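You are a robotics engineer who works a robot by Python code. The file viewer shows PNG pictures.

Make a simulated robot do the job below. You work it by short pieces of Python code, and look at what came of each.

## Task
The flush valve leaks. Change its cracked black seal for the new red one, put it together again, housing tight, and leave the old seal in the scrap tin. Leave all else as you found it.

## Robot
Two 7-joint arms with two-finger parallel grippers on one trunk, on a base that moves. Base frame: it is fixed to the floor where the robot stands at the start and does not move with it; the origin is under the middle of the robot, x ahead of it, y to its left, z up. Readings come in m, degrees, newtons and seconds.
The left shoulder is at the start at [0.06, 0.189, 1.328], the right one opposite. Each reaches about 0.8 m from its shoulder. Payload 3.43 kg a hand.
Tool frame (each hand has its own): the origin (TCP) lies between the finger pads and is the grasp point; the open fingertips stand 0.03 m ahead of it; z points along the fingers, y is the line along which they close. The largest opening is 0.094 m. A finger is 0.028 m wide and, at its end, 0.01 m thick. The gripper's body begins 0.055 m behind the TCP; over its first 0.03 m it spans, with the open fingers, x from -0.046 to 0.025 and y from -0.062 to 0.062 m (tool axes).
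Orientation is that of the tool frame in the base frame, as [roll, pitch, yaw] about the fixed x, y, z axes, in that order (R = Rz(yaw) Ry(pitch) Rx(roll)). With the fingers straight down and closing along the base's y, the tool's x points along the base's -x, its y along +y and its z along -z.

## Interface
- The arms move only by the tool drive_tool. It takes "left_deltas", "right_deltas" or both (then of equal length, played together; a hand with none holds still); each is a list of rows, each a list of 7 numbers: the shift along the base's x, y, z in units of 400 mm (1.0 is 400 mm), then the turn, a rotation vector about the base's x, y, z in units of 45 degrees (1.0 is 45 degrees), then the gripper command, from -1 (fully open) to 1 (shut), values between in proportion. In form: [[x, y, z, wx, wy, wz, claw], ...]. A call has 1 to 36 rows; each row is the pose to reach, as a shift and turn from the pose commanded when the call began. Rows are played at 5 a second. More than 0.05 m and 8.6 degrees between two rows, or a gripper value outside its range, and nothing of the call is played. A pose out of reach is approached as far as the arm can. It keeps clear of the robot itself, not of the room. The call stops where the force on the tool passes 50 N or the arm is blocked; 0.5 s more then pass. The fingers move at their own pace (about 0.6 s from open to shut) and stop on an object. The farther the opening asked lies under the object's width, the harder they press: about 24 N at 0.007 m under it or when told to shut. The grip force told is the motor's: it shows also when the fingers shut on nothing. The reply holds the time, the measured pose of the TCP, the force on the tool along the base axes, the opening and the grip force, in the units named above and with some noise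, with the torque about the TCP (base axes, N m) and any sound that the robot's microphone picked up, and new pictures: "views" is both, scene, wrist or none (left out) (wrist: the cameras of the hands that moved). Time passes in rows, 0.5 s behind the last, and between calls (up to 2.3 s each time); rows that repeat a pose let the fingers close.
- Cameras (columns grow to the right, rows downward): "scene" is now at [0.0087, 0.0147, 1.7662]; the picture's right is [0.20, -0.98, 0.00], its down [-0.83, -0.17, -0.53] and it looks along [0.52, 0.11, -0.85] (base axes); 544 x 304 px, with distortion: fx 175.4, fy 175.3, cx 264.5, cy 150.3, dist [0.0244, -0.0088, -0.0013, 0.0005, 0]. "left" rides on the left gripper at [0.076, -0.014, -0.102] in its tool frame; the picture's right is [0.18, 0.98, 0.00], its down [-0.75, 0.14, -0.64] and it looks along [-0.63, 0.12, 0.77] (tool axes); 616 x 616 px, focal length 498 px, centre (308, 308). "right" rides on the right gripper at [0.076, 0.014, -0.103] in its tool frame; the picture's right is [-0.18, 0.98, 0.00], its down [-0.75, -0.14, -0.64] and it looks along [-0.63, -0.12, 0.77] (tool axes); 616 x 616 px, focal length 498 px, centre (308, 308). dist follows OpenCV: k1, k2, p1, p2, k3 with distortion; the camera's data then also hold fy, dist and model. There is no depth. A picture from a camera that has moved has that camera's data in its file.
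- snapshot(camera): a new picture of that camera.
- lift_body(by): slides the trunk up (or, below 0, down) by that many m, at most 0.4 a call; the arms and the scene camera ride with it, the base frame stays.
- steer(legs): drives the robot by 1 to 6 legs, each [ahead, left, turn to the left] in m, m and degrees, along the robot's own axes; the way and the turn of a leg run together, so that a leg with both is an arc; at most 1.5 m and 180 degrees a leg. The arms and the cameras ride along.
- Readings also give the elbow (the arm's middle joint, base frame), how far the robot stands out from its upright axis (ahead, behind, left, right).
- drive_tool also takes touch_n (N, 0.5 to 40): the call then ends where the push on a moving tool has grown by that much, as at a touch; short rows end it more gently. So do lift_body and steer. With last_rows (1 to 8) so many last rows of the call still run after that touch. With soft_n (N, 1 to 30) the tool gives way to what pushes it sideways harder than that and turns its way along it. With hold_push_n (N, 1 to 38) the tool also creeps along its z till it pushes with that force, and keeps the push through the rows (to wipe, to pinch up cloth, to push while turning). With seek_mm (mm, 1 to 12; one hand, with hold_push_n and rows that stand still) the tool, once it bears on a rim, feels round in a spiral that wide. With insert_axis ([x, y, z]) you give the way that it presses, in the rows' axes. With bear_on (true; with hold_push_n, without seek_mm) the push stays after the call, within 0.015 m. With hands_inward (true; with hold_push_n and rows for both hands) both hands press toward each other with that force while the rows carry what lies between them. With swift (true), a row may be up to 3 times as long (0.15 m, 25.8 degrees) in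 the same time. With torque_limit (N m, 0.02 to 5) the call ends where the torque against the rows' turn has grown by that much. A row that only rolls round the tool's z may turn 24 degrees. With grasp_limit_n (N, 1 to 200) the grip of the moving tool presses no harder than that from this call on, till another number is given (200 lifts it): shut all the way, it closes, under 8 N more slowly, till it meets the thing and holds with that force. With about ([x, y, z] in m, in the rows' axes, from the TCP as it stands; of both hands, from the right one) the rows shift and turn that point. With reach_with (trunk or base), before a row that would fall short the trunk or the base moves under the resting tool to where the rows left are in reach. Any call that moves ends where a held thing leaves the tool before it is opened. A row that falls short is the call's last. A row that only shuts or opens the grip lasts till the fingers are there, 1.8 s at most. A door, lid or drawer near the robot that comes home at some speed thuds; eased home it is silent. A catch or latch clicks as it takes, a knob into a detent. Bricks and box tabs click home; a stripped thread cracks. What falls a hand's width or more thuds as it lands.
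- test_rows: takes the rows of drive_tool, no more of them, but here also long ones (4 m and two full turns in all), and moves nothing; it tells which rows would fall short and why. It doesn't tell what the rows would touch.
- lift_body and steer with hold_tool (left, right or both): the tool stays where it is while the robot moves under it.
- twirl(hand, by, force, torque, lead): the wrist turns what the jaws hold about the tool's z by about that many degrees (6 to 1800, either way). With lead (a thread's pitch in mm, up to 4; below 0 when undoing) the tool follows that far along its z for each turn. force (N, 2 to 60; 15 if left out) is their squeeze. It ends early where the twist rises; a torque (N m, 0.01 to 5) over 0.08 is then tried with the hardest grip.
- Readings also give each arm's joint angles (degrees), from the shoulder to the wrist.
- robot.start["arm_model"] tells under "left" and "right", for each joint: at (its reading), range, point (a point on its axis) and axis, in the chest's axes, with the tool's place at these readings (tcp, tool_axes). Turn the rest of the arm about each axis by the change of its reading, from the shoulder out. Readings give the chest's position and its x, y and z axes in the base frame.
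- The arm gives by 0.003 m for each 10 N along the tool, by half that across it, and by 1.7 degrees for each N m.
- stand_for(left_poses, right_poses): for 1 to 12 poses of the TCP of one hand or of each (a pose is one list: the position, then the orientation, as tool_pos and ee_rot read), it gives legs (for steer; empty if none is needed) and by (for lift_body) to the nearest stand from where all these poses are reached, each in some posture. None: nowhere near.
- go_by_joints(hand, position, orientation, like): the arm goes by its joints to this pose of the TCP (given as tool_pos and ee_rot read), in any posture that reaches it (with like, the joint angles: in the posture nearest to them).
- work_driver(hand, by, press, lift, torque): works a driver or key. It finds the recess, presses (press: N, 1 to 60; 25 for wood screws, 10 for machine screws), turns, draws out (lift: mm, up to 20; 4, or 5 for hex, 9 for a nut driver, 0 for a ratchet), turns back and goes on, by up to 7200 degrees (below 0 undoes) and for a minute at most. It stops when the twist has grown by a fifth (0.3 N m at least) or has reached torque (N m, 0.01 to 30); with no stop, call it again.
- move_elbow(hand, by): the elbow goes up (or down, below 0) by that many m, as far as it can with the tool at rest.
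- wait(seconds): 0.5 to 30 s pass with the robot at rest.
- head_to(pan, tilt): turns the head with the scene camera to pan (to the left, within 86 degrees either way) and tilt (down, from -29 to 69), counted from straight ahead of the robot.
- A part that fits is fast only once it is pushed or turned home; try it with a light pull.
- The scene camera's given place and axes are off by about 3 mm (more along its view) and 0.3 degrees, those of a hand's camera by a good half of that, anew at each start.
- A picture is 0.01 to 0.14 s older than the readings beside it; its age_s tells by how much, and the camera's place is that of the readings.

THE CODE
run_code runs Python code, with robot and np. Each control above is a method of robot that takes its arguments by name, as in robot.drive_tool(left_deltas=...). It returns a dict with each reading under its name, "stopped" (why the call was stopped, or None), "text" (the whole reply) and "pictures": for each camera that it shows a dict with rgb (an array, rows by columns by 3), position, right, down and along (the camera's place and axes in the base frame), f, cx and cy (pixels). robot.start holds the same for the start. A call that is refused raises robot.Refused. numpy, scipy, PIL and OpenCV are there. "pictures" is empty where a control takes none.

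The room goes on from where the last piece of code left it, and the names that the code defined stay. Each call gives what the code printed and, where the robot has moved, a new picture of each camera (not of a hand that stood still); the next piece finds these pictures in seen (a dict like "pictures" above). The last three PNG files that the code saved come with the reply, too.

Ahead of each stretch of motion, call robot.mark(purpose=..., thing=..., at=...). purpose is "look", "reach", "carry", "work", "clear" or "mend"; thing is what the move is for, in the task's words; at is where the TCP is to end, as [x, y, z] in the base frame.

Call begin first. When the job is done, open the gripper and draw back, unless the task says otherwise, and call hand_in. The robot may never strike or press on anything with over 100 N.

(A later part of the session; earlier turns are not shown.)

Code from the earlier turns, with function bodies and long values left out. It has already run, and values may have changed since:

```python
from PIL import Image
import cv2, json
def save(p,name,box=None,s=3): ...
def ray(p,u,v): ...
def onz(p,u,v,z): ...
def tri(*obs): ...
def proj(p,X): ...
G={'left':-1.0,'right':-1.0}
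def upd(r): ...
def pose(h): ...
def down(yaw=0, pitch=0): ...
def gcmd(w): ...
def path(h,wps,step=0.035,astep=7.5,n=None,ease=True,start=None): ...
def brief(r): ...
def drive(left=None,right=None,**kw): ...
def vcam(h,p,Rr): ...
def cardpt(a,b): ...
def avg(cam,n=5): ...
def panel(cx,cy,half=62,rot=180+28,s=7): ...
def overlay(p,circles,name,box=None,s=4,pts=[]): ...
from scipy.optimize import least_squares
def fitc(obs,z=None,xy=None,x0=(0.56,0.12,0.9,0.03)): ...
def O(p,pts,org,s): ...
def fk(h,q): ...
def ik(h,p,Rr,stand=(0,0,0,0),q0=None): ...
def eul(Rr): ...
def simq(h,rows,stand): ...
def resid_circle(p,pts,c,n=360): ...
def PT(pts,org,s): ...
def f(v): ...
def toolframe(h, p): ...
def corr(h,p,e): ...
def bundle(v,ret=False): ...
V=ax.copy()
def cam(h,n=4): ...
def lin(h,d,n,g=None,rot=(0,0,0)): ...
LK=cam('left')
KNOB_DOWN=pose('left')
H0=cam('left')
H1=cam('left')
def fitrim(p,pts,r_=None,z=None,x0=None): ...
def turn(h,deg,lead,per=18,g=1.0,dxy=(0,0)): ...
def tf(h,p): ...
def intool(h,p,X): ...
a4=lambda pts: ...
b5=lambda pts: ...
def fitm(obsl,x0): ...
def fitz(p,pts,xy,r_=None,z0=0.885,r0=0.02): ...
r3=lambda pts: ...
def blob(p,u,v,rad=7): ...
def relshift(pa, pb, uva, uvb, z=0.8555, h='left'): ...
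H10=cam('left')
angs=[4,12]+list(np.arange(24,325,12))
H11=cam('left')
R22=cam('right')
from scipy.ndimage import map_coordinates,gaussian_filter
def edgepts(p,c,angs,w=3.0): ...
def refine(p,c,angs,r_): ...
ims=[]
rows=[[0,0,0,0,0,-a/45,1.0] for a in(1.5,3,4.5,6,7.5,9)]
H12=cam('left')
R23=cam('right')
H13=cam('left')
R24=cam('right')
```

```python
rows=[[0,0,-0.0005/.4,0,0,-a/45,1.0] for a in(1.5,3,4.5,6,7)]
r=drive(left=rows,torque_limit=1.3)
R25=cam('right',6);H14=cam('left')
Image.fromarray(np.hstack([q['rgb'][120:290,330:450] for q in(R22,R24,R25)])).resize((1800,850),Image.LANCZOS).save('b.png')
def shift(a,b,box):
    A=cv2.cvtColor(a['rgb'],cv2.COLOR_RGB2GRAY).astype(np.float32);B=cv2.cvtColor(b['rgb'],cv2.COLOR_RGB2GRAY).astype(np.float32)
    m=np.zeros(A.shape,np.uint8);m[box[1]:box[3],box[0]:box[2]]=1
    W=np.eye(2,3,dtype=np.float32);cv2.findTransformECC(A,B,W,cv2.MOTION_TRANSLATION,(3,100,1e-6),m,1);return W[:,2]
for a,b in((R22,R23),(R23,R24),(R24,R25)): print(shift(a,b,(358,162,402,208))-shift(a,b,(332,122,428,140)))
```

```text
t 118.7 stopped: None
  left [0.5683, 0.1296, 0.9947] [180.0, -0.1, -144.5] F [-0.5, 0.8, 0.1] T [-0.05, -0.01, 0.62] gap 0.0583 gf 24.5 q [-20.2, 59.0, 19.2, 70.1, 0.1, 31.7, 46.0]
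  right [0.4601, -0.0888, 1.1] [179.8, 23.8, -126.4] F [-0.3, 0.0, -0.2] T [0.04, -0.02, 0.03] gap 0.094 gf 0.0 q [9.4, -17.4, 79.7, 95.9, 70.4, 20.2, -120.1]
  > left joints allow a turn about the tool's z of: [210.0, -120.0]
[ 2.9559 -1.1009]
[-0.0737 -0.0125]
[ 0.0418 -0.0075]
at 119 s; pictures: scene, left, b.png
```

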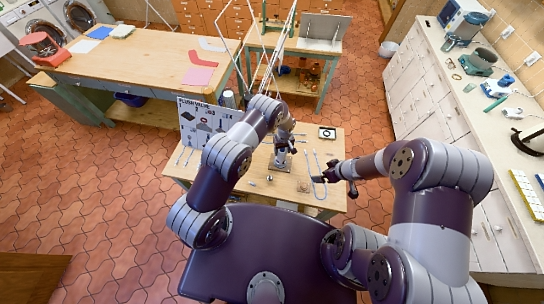

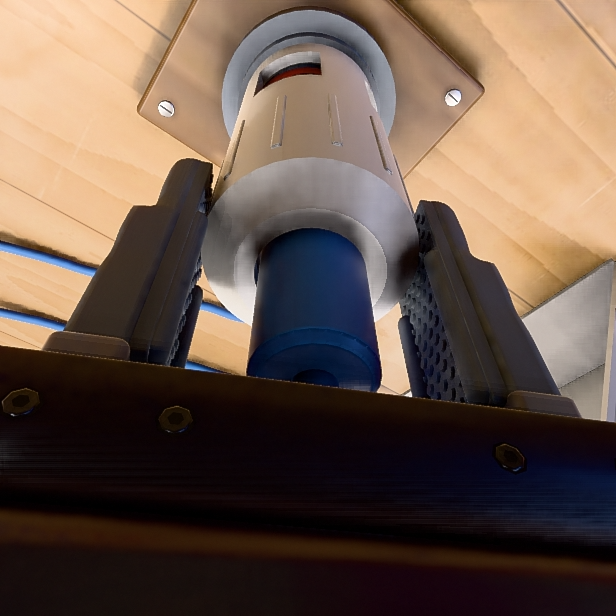

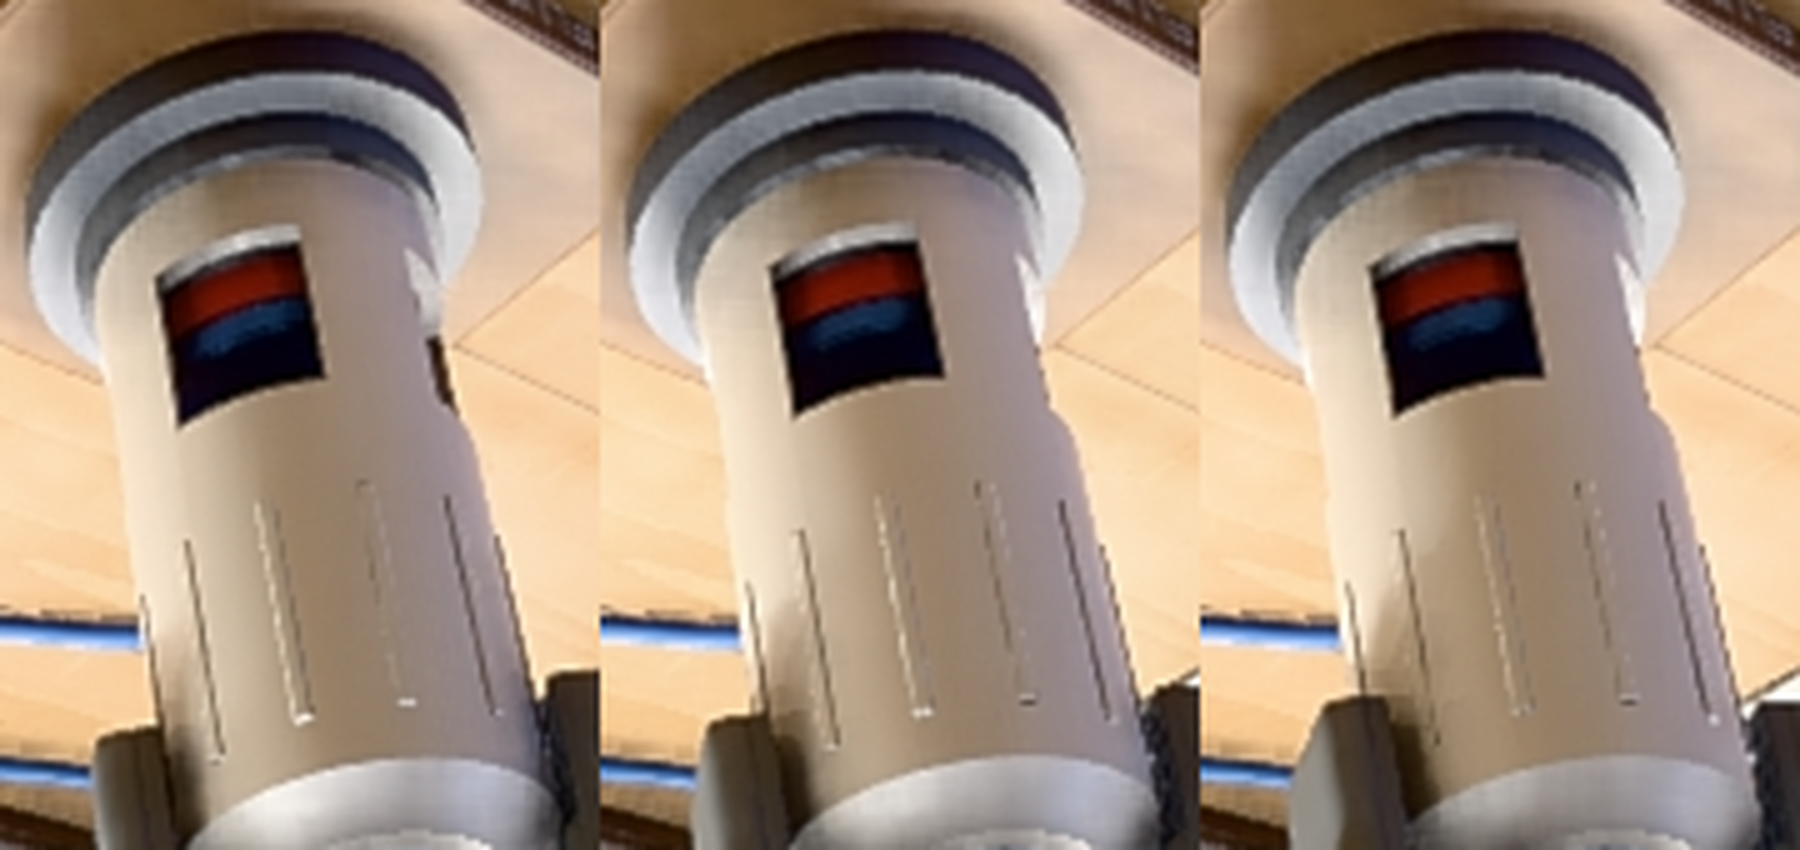

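```python
p0,R0_=pose('left')
KD=KNOB_DOWN[0].copy()
print('knob check',proj(R25,[KD[0],KD[1],0.868]))
rl=[[0]*6+[gcmd(0.066)],[0]*6+[gcmd(0.076)]];G['left']=gcmd(0.076)
rl+=path('left',[(p0+[0,0,0.04],down(35)),(p0+[-0.002,0,0.09],down(28)),((0.53,0.136,1.09),down(20),gcmd(0.07)),((0.465,0.148,1.03),down(8)),((KD[0],KD[1],0.925),down(0),gcmd(0.058))],step=0.032)
print(len(rl),robot.test_rows(left_deltas=rl)['text'])
robot.mark(purpose='reach',thing='flush valve knob',at=[float(x) for x in KD])
r=drive(left=rl)
K1=cam('left');R26=cam('right')
overlay(K1,[(KD[0],KD[1],0.869,0.0175)],'a.png',(230,100,400,270),5)
save(R26,'b.png',(310,100,490,400),4)
```

```text
knob check [531.851   96.4559]
14 every row is in reach
t 122.7 stopped: None
  left [0.4449, 0.1513, 0.9246] [-179.9, 0.0, 179.9] F [-0.7, -0.9, 0.4] T [0.01, 0.02, 0.02] gap 0.0583 gf 0.1 q [-20.3, 53.3, 35.0, 86.6, 1.0, 5.1, 9.6]
  right [0.4599, -0.0887, 1.1001] [179.8, 23.8, -126.4] F [-0.8, -0.1, 0.1] T [-0.02, 0.0, -0.02] gap 0.094 gf 0.1 q [9.4, -17.3, 79.7, 95.8, 70.4, 20.2, -120.1]
  > left joints allow a turn about the tool's z of: [340.0, -320.0]
at 123 s; pictures: scene, left, a.png, b.png
```

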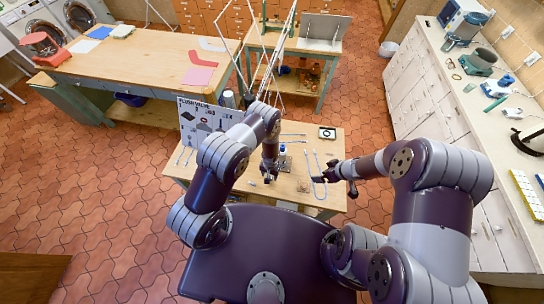

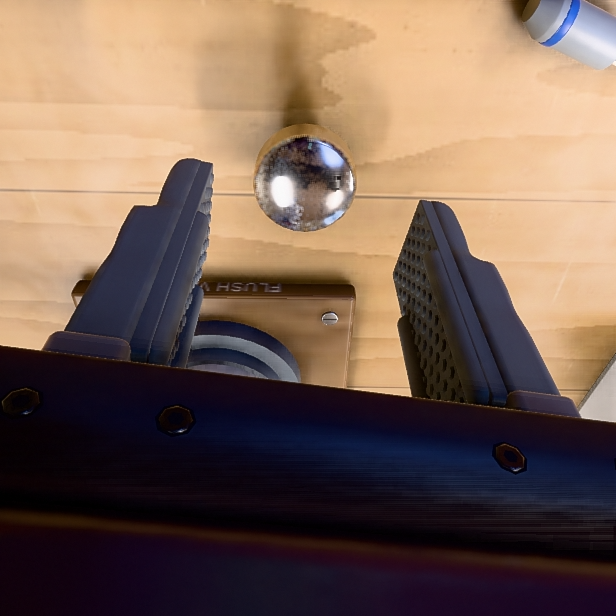

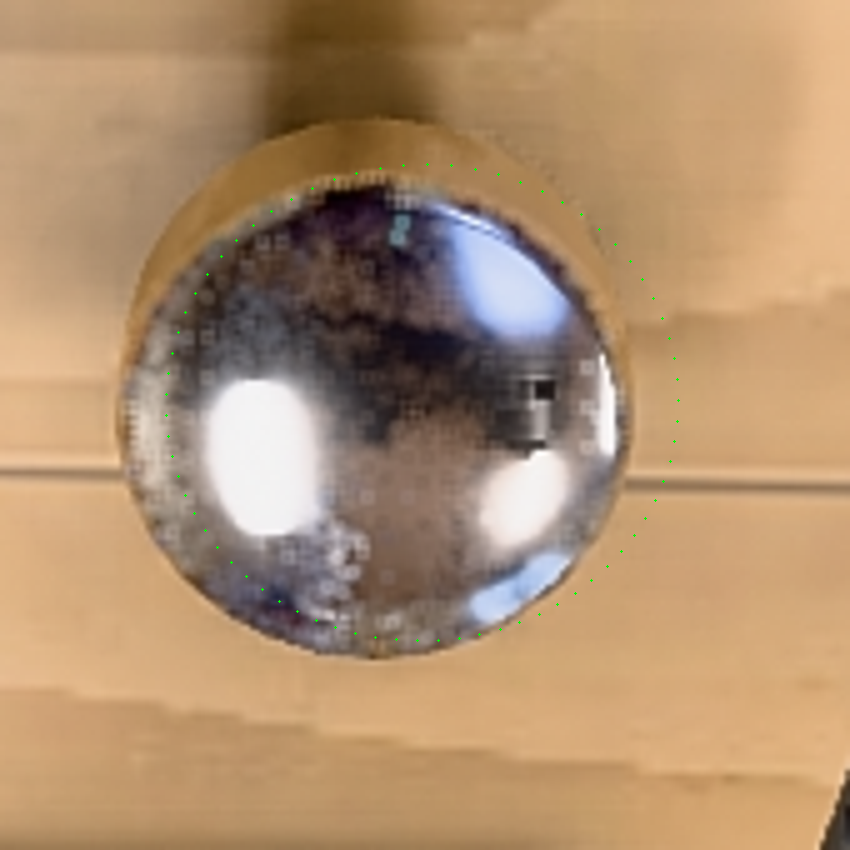

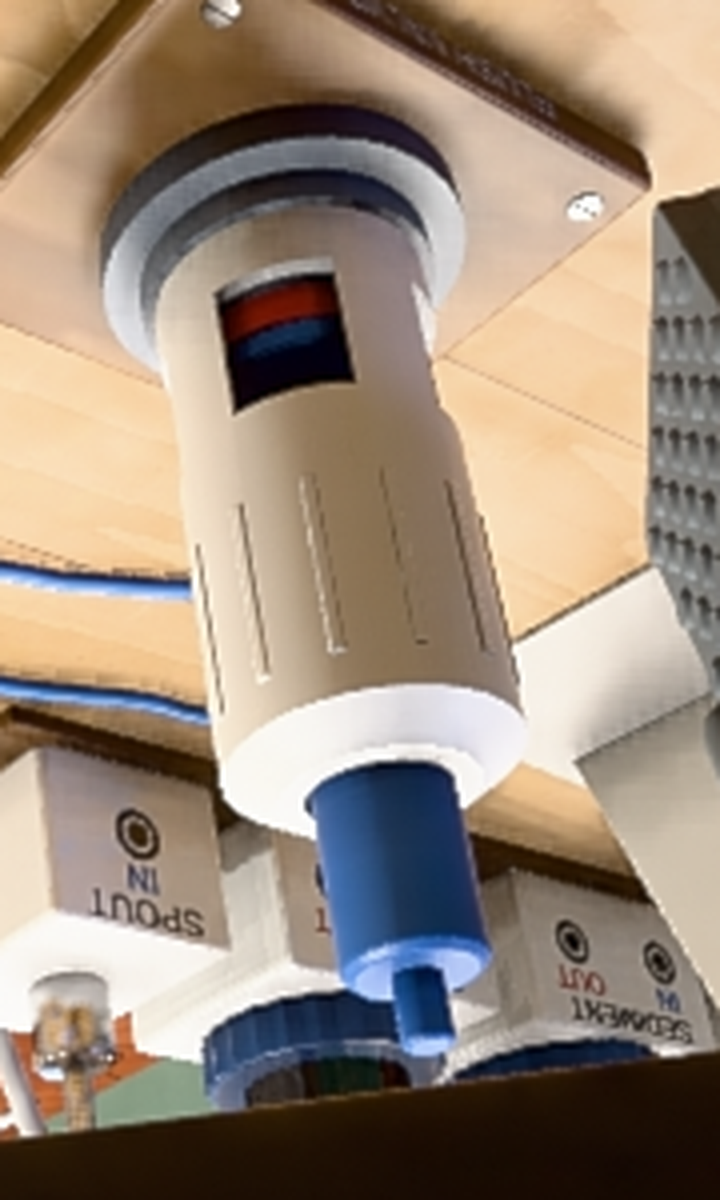

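```python
k1=PT([(120,430),(140,330),(220,235),(300,192),(380,178),(480,203),(570,275),(620,370),(628,450),(590,555),(500,630),(380,658),(270,635),(175,560)],(230,100),5)
ck=fitrim(K1,k1,r_=0.0175,x0=(*KD[:2],0.869,0.0175));relk=intool('left',K1,ck[0]);print(ck,relk)
p0,R0_=pose('left');tp,Rm=tf('left',K1)
d=Rm.apply(relk)-down(0).apply([-0.0005,-0.0011,0.011]);print(d)
d[2]=0.8795-p0[2]
rl=path('left',[(p0+d*[1,1,0.5],down(0),gcmd(0.054)),(p0+d,down(0),gcmd(0.05))],n=4)
rl+=[rl[-1][:6]+[gcmd(0.040)],rl[-1][:6]+[gcmd(0.025)],rl[-1][:6]+[gcmd(0.025)]]
r=drive(left=rl)
K2=cam('left')
Image.fromarray(np.hstack([LK['rgb'][130:350,210:420],K2['rgb'][130:350,210:420]])).resize((1680,880),Image.LANCZOS).save('a.png')
```

```text
(array([0.4458, 0.1483, 0.8693, 0.0175]), 0.61) [-0.0018 -0.0028  0.0558]
[ 0.0012 -0.0019 -0.0448]
t 125.0 stopped: None
  left [0.4441, 0.1495, 0.8815] [179.8, -0.1, 179.9] F [0.0, -0.5, -0.2] T [0.02, 0.01, 0.0] gap 0.0346 gf 21.5 q [-20.8, 61.8, 34.9, 79.5, -2.9, 3.7, 14.1]
  right [0.46, -0.0888, 1.1001] [179.8, 23.8, -126.4] F [0.2, -0.4, -0.5] T [-0.01, -0.02, 0.01] gap 0.094 gf 0.0 q [9.4, -17.3, 79.7, 95.8, 70.4, 20.2, -120.1]
  > left joints allow a turn about the tool's z of: [340.0, -320.0]
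at 125 s; pictures: scene, left, a.png
```

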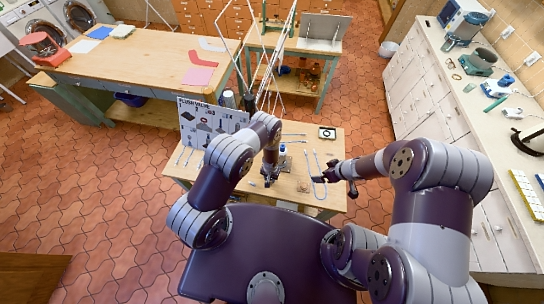

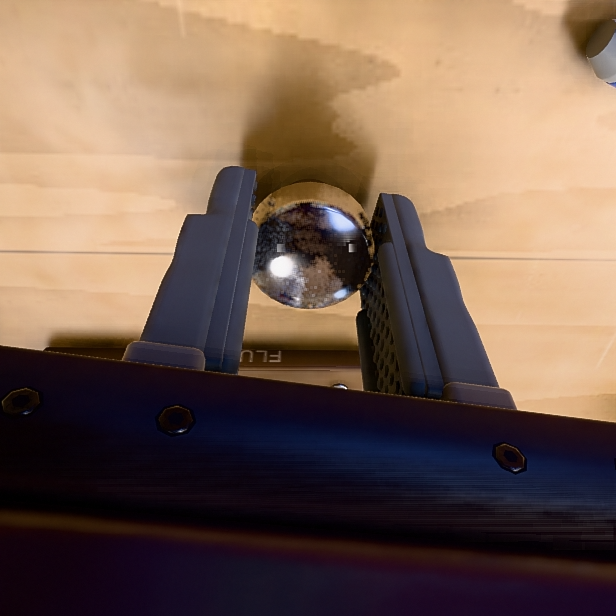

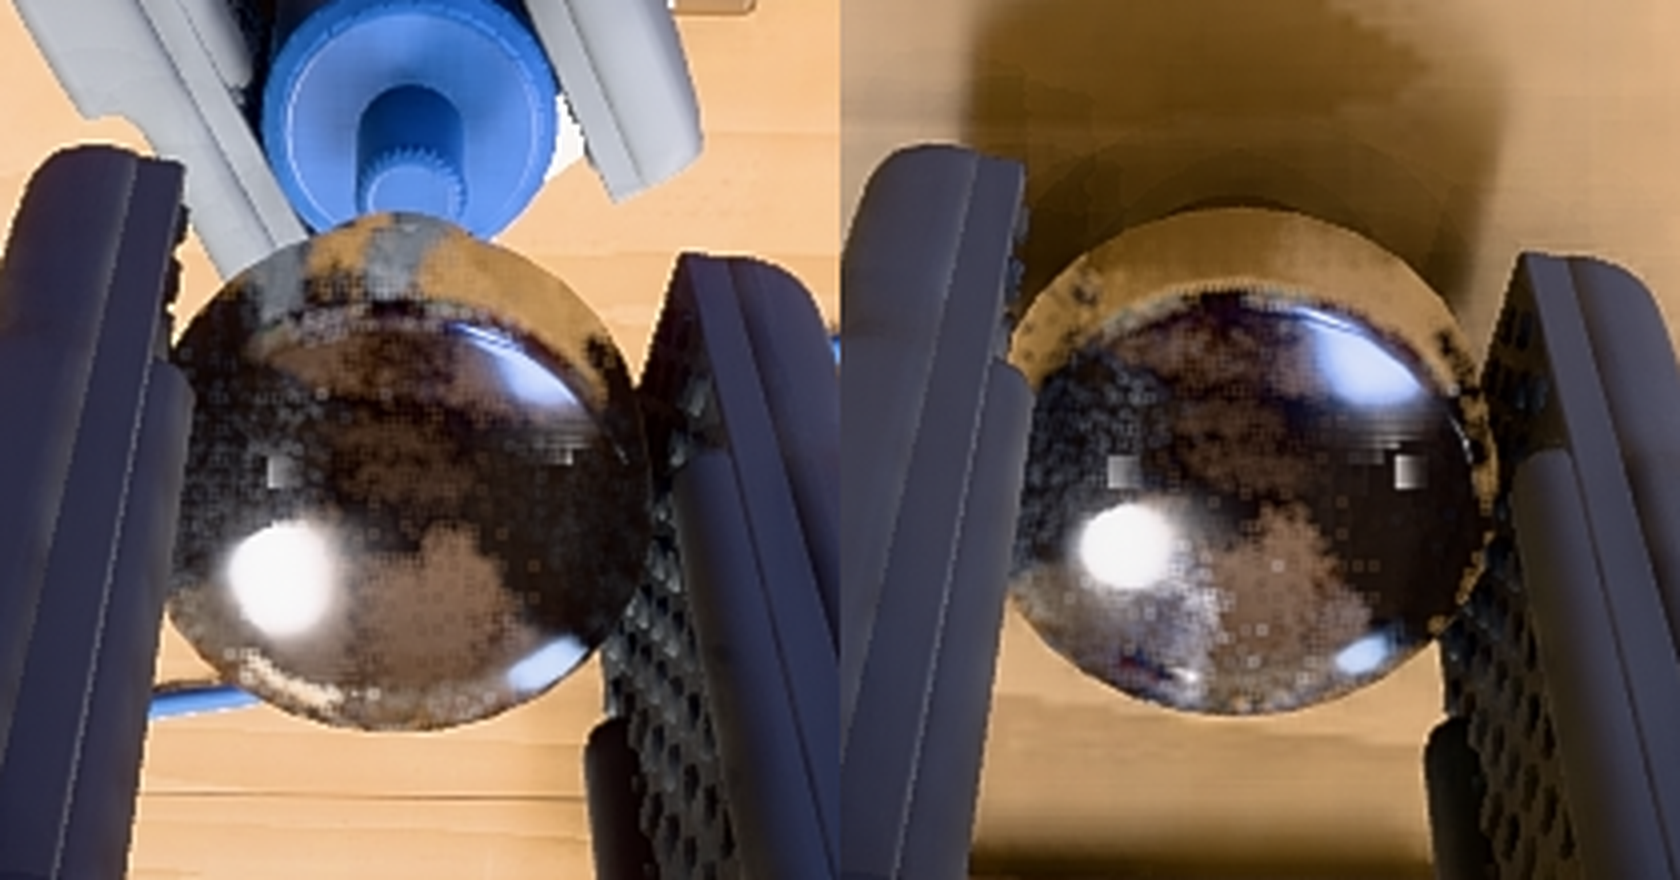

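```python
p0,R0_=pose('left')
rl=path('left',[(p0+[0,0,0.04],down(0)),((0.465,0.146,1.05),),((0.51,0.138,1.11),),((0.56,0.129,1.115),),((0.5675,0.128,1.103),)],step=0.03)
print(len(rl),robot.test_rows(left_deltas=rl)['text'])
robot.mark(purpose='carry',thing='flush valve knob',at=[0.5675,0.128,1.073])
r=drive(left=rl)
K3=cam('left');R27=cam('right');print(tf('left',K3)[0],tf('left',LK)[0])
Image.fromarray(np.hstack([LK['rgb'][100:320,210:420],K3['rgb'][100:320,210:420]])).resize((1680,880),Image.LANCZOS).save('a.png')
save(R27,'b.png',(360,300,470,400),7)
```

```text
12 every row is in reach
t 127.9 stopped: None
  left [0.5689, 0.1281, 1.1031] [180.0, 0.3, 179.8] F [-0.3, 0.5, -0.5] T [0.03, -0.04, -0.02] gap 0.0346 gf 21.1 q [-20.6, 44.4, 17.8, 76.9, -0.1, 40.6, 10.9]
  right [0.4599, -0.0888, 1.0998] [179.8, 23.9, -126.4] F [0.3, 0.2, 0.6] T [0.0, 0.03, 0.01] gap 0.094 gf 0.1 q [9.4, -17.5, 79.8, 95.9, 70.5, 20.2, -120.1]
  > left joints allow a turn about the tool's z of: [180.0, -160.0]
[0.5682 0.1271 1.0999] [0.5651 0.1287 1.1038]
at 128 s; pictures: scene, left, a.png, b.png
```

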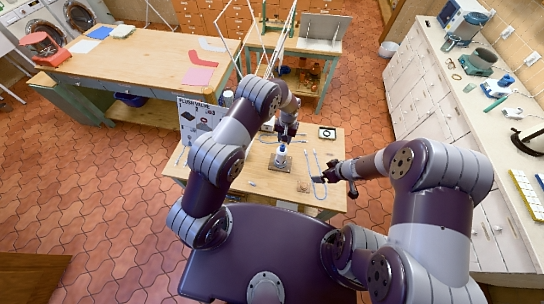

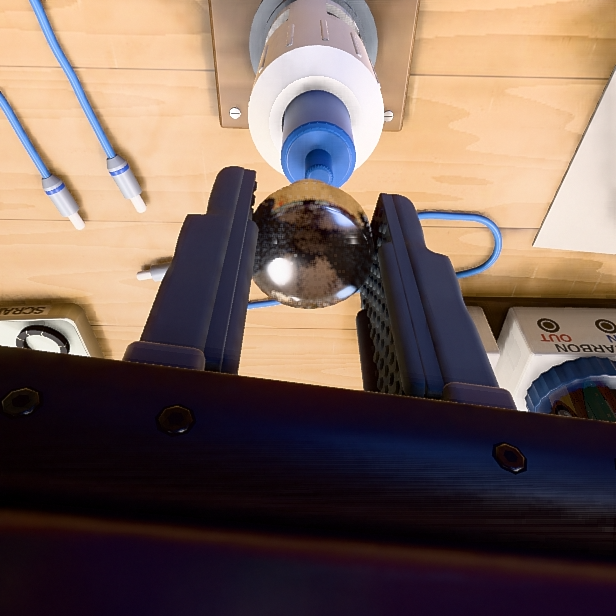

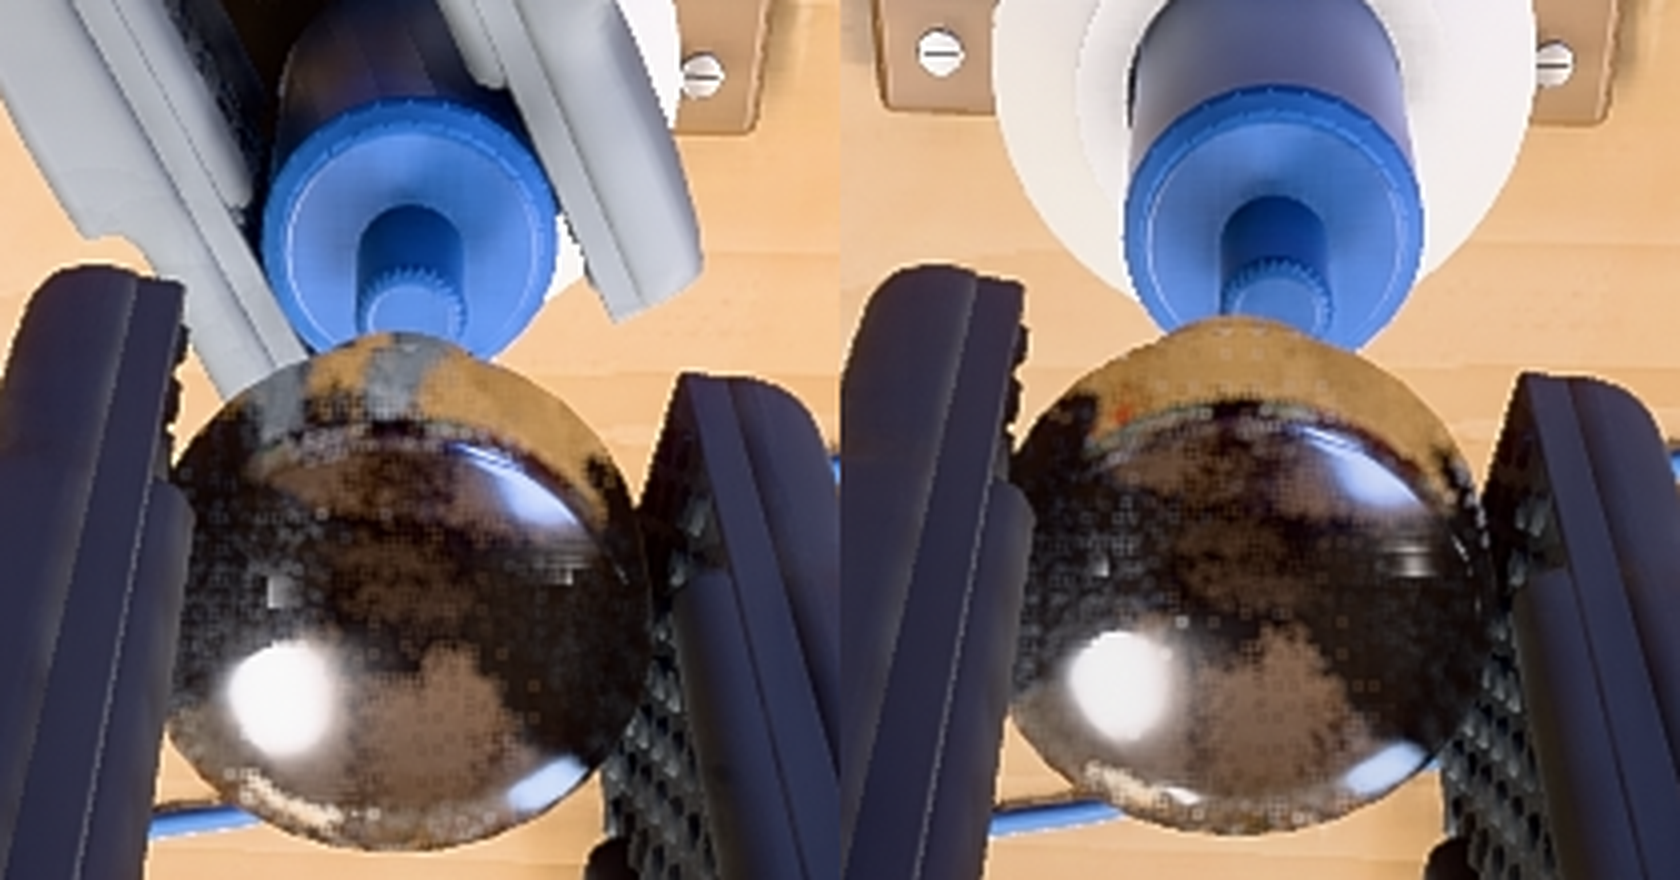

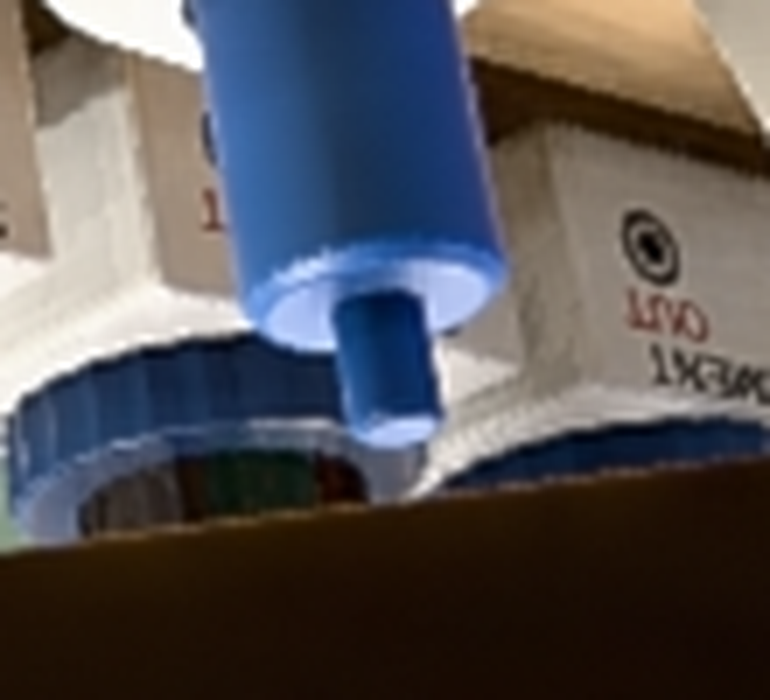

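```python
for nm,p,ktop,kbot,neck in(('LK',LK,PT([(330,422+0),(480,435),(600,520),(648,630),(615,730),(530,815),(410,851),(290,828),(200,765)],(210,100),4),PT([(190,445),(260,380),(520,378),(600,445)],(210,100),4),PT([(345,345),(400,331),(450,342)],(210,100),4)),
   ('K3',K3,PT([(330,408),(480,418),(600,503),(650,615),(612,717),(530,800),(410,835),(290,812),(200,750)],(210,100),4),PT([(190,432),(260,366),(520,362),(600,430)],(210,100),4),PT([(345,329),(400,315),(450,326)],(210,100),4))):
    tp,Rm=tf('left',p);az=np.degrees(np.arctan2(*(p['position']-tp)[1::-1]))
    c0=fitrim(p,PT([(262,235),(300,145),(410,97),(520,150),(557,245),(520,330)] if nm=='LK' else [(283,228),(322,135),(432,86),(545,140),(584,232),(545,322)],(210,100),4),r_=0.0139,x0=(*V,1.028,0.014))[0]
    ct,_,e=refine(p,c0,az+np.r_[-135:136:5],0.0139)
    kt=fitrim(p,ktop,r_=0.0175,x0=(*V,tp[2]-0.012,0.0175))
    print(nm,'tube',intool('left',p,ct),e,ct,'knob',intool('left',p,kt[0]),kt[1],'world diff',(ct-kt[0])[:3])
```

```text
LK tube [-0.0011 -0.0002  0.0762] 0.2317394362723166 [0.5663 0.1283 1.0276 0.0139] knob [-0.0018 -0.002   0.0108] 1.09 world diff [-0.0007  0.0017 -0.0654]
K3 tube [0.0012 0.0015 0.074 ] 0.09507621370166669 [0.5672 0.1285 1.0259 0.0139] knob [-0.0012 -0.0021  0.0118] 1.0 world diff [-0.0023  0.0034 -0.0622]
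at 128 s; pictures: none, as the robot has not moved
```

```python
r=drive(left=lin('left',(-0.0018,0.0016,-0.014),3))
K4=cam('left');R28=cam('right');tp,Rm=tf('left',K4);az=np.degrees(np.arctan2(*(K4['position']-tp)[1::-1]))
ct4,_,e=refine(K4,np.r_[ct[:2],1.0272,0.0139],az+np.r_[-105:106:5],0.0139);print(intool('left',K4,ct4),e,ct4)
overlay(K4,[ct4],'a.png',(210,100,420,320),4)
save(R28,'b.png',(360,300,470,400),7)
```

```text
t 128.9 stopped: None
  left [0.5664, 0.1288, 1.0883] [180.0, 0.3, 179.8] F [-0.6, 0.1, -0.7] T [-0.02, -0.05, 0.0] gap 0.0346 gf 21.8 q [-20.3, 45.5, 18.6, 76.8, -0.1, 38.8, 10.7]
  right [0.4599, -0.0884, 1.0997] [179.8, 23.8, -126.4] F [0.0, -0.7, -0.2] T [-0.04, -0.01, -0.03] gap 0.094 gf 0.1 q [9.4, -17.4, 79.7, 95.9, 70.4, 20.2, -120.1]
  > left joints allow a turn about the tool's z of: [180.0, -160.0]
[-0.0002 -0.0006  0.06  ] 0.1027337497509805 [0.5686 0.1293 1.0268 0.0139]
at 129 s; pictures: scene, left, a.png, b.png
```

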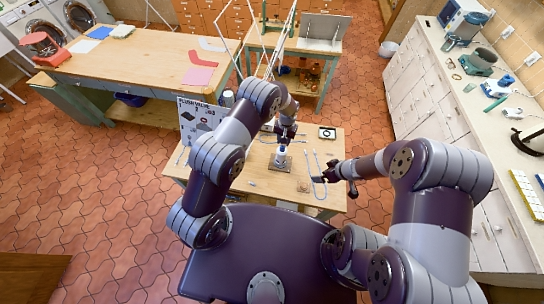

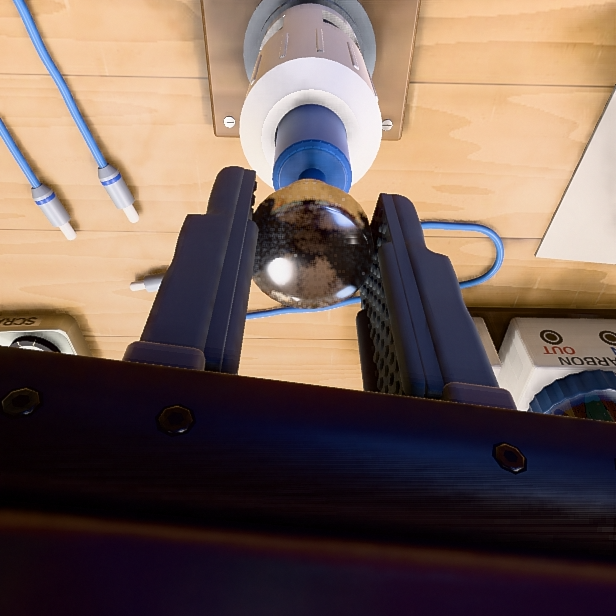

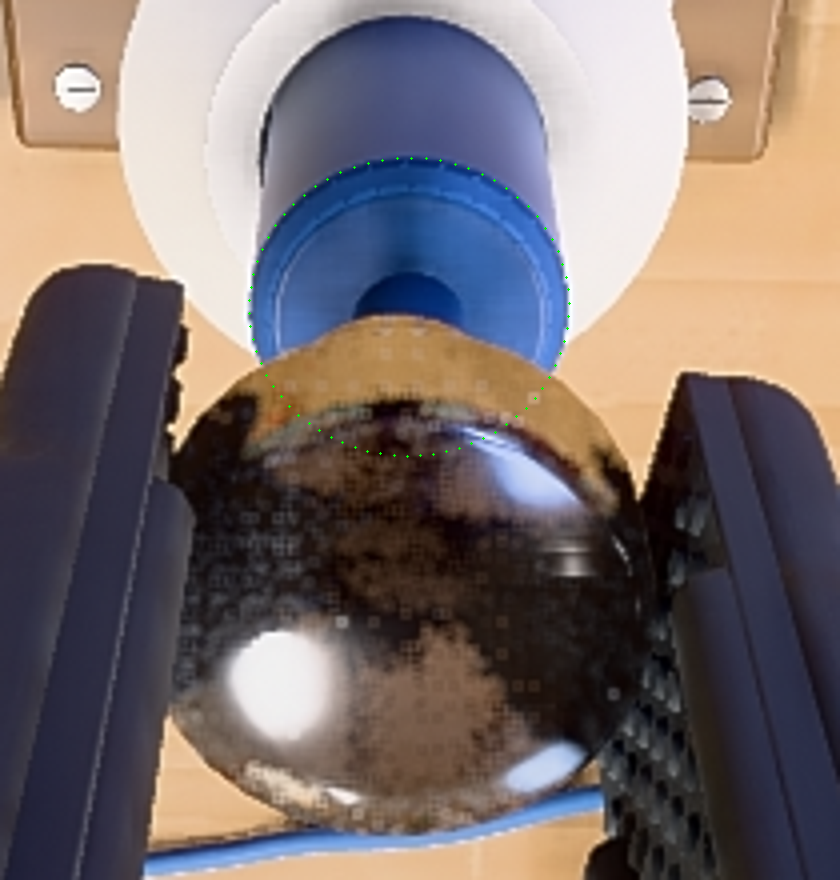

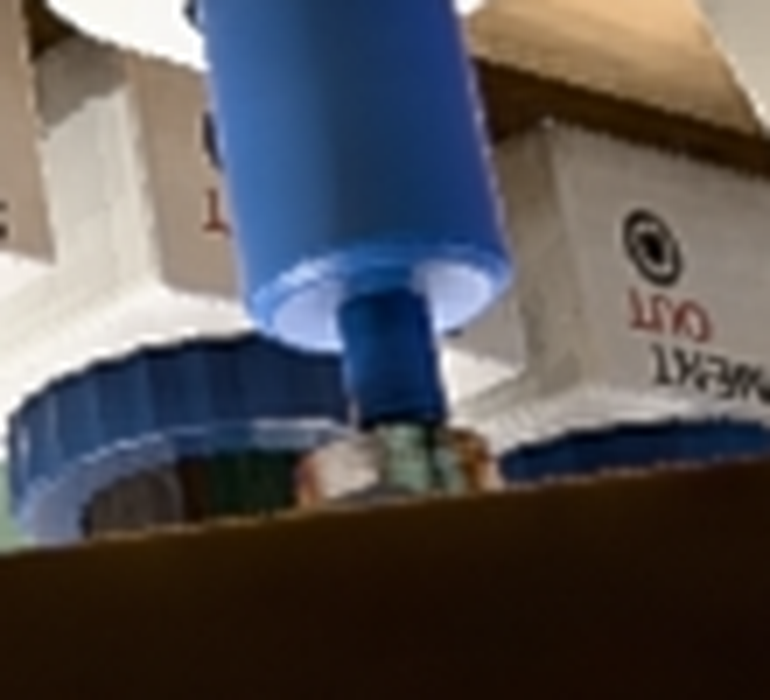

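```python
g=G['left']
rows=[[-0.0004/.4,0,-z/.4,0,0,0,g] for z in(0.003,0.006,0.009,0.012,0.014,0.016,0.018,0.020,0.022,0.024)]
robot.mark(purpose='work',thing='flush valve knob',at=[0.567,0.129,1.073])
r=drive(left=rows,touch_n=22)
K5=cam('left');R29=cam('right');print(tf('left',K5)[0])
save(K5,'a.png',(210,100,420,320),4)
save(R29,'b.png',(360,300,470,400),7)
```

```text
t 131.8 stopped: stopped in row 10 (left hand): the force on the tool changed by as much as was asked; the commanded pose now lies on the row's line, as far along as the tool got
  left [0.5675, 0.1284, 1.0733] [179.7, 0.6, 180.0] F [0.0, 0.4, 3.4] T [-0.01, -0.05, 0.0] gap 0.0346 gf 21.2 q [-20.4, 47.1, 19.3, 76.0, -0.6, 36.9, 11.3]
  right [0.4595, -0.0885, 1.0999] [179.8, 23.9, -126.4] F [-0.8, -0.2, -0.3] T [-0.02, -0.03, -0.02] gap 0.094 gf 0.1 q [9.4, -17.3, 79.6, 95.9, 70.4, 20.2, -120.0]
  > left joints allow a turn about the tool's z of: [180.0, -160.0]
  > heard: snap
  > stopped in row 10 (left hand): the force on the tool changed by as much as was asked; the commanded pose now lies on the row's line, as far along as the tool got
[0.5672 0.13   1.0719]
at 132 s; pictures: scene, left, a.png, b.png
```

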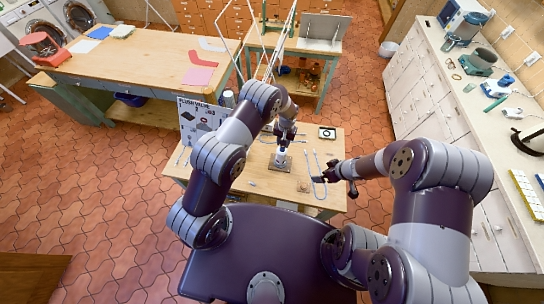

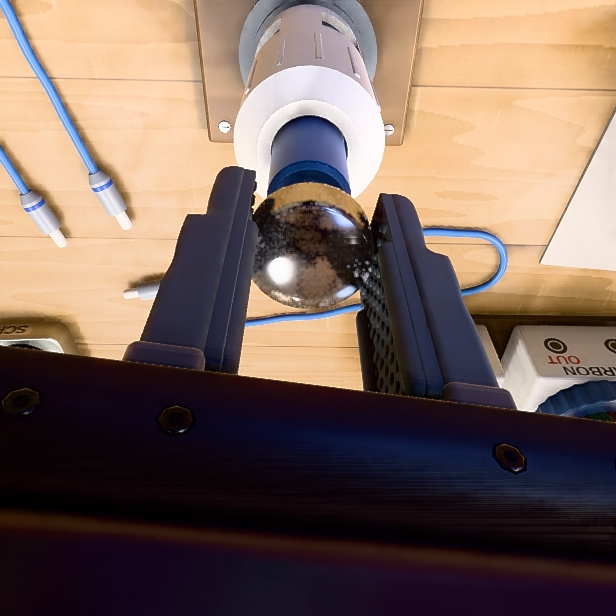

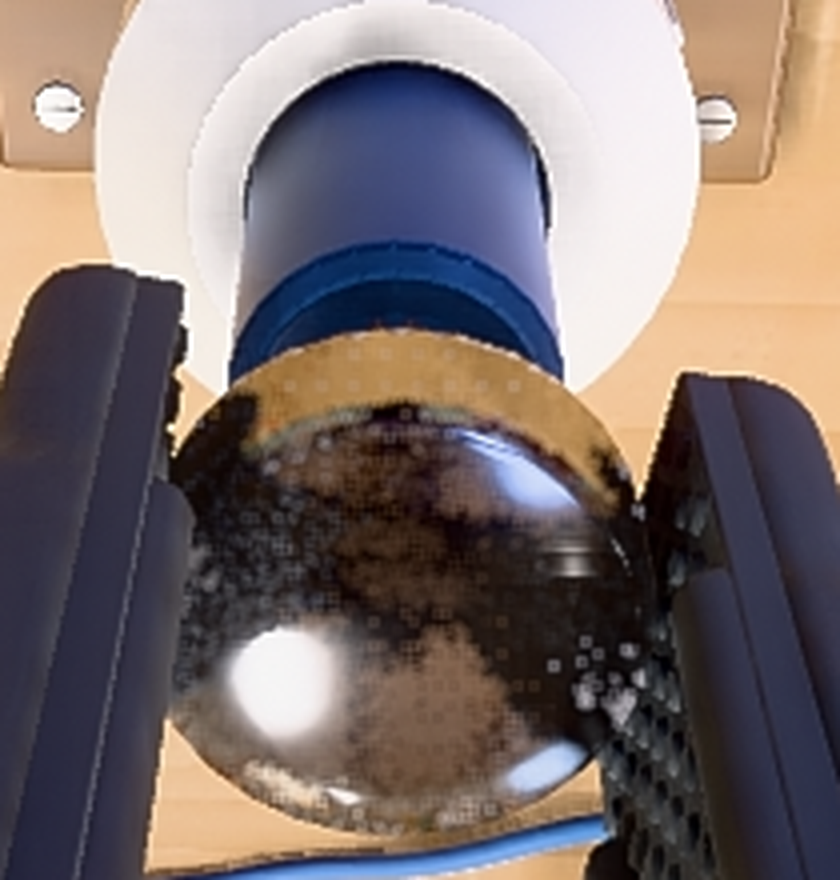

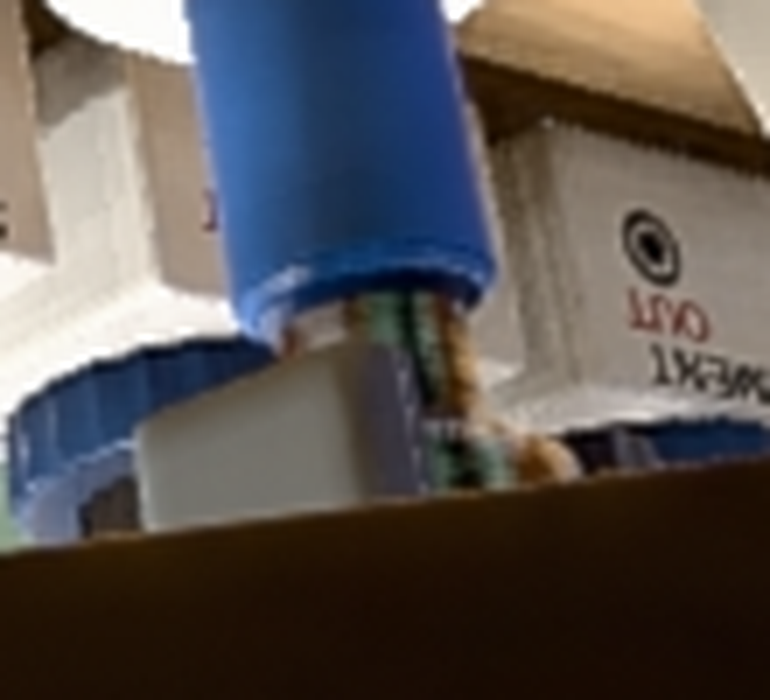

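```python
r=drive(left=lin('left',(0,0,0.008),2),touch_n=6)
R30=cam('right');K6=cam('left')
r=drive(left=lin('left',(0,0,-0.010),4),touch_n=3)
R31=cam('right')
Image.fromarray(np.hstack([q['rgb'][110:390,330:460] for q in(R29,R30,R31)])).resize((1560,1120),Image.LANCZOS).save('b.png')
```

```text
t 132.7 stopped: None
  left [0.5675, 0.1288, 1.0798] [179.9, 0.1, 179.9] F [0.6, 0.4, -1.5] T [0.0, -0.08, -0.06] gap 0.0346 gf 21.4 q [-20.3, 46.3, 19.0, 76.4, -0.3, 38.1, 10.9]
  right [0.4596, -0.0884, 1.0999] [179.8, 23.9, -126.4] F [0.1, 0.2, 0.5] T [-0.01, -0.03, 0.02] gap 0.094 gf 0.1 q [9.4, -17.4, 79.7, 95.9, 70.4, 20.2, -120.1]
  > left joints allow a turn about the tool's z of: [180.0, -160.0]
t 134.2 stopped: stopped in row 4 (left hand): the force on the tool changed by as much as was asked; the commanded pose now lies on the row's line, as far along as the tool got
  left [0.5668, 0.1291, 1.073] [179.9, 0.0, 179.9] F [-0.3, -0.1, -0.9] T [-0.02, -0.01, -0.03] gap 0.0346 gf 21.7 q [-20.3, 47.1, 19.3, 75.9, -0.3, 37.4, 10.9]
  right [0.4598, -0.0884, 1.0997] [179.8, 23.8, -126.4] F [-0.3, -0.4, 0.0] T [-0.02, 0.06, 0.01] gap 0.094 gf 0.1 q [9.4, -17.4, 79.7, 95.9, 70.4, 20.2, -120.1]
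  > left joints allow a turn about the tool's z of: [180.0, -160.0]
  > stopped in row 4 (left hand): the force on the tool changed by as much as was asked; the commanded pose now lies on the row's line, as far along as the tool got
at 134 s; pictures: scene, b.png
```

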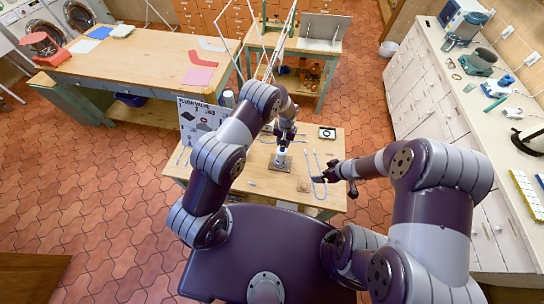

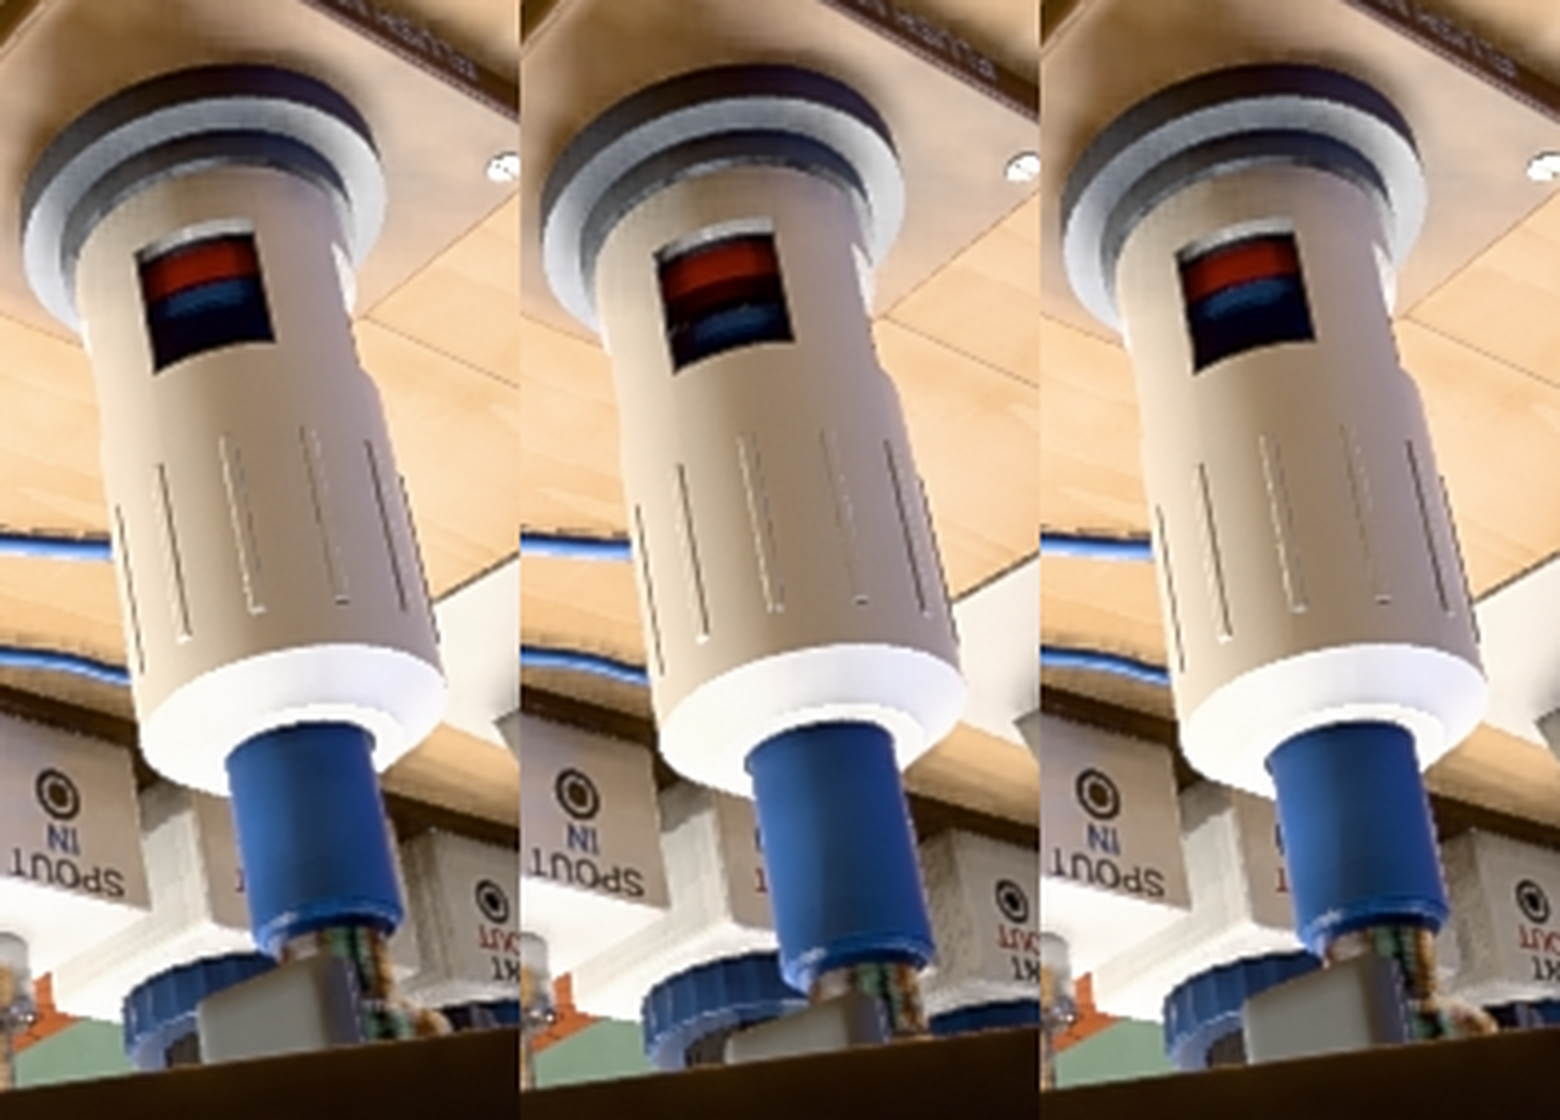

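```python
p0,R0_=pose('left')
rl=[[0]*6+[gcmd(0.046)],[0]*6+[gcmd(0.06)]];G['left']=gcmd(0.06)
rl+=path('left',[(p0+[0,0,0.05],down(0),gcmd(0.08)),((0.52,0.145,1.175),None,-1),((0.43,0.17,1.22),down(0),-1)],step=0.032)
robot.mark(purpose='clear',thing='flush valve',at=[0.43,0.17,1.22])
r=drive(left=rl)
F1=cam('left');F2=cam('right');SF=avg('scene',4)
print(shift(R25,F2,(358,162,402,208))-shift(R25,F2,(332,122,428,140)))
a=overlay(F1,[(0.568,0.129,1.061,0.0175),(0.568,0.129,0.985,0.0294)],None,(130,0,470,380),3);Image.fromarray(a).save('a.png')
save(F2['rgb'][::-1,::-1].copy(),'b.png',(0,216,616,616),2.5)
save(SF,'s.png',(165,90,355,220),7)
```

```text
t 137.2 stopped: None
  left [0.4298, 0.1692, 1.2203] [-179.5, 0.1, -179.9] F [0.3, 0.9, 0.2] T [0.0, -0.02, -0.01] gap 0.0937 gf 0.0 q [-17.5, 6.9, 22.6, 110.7, 0.7, 39.6, 7.3]
  right [0.4597, -0.0882, 1.0997] [179.8, 23.8, -126.4] F [-0.4, -0.7, -0.4] T [0.0, -0.03, 0.0] gap 0.094 gf 0.0 q [9.4, -17.2, 79.6, 95.8, 70.4, 20.2, -120.0]
  > left joints allow a turn about the tool's z of: [180.0, -160.0]
[0.0242 0.0301]
at 137 s; pictures: scene, left, a.png, b.png, s.png
```

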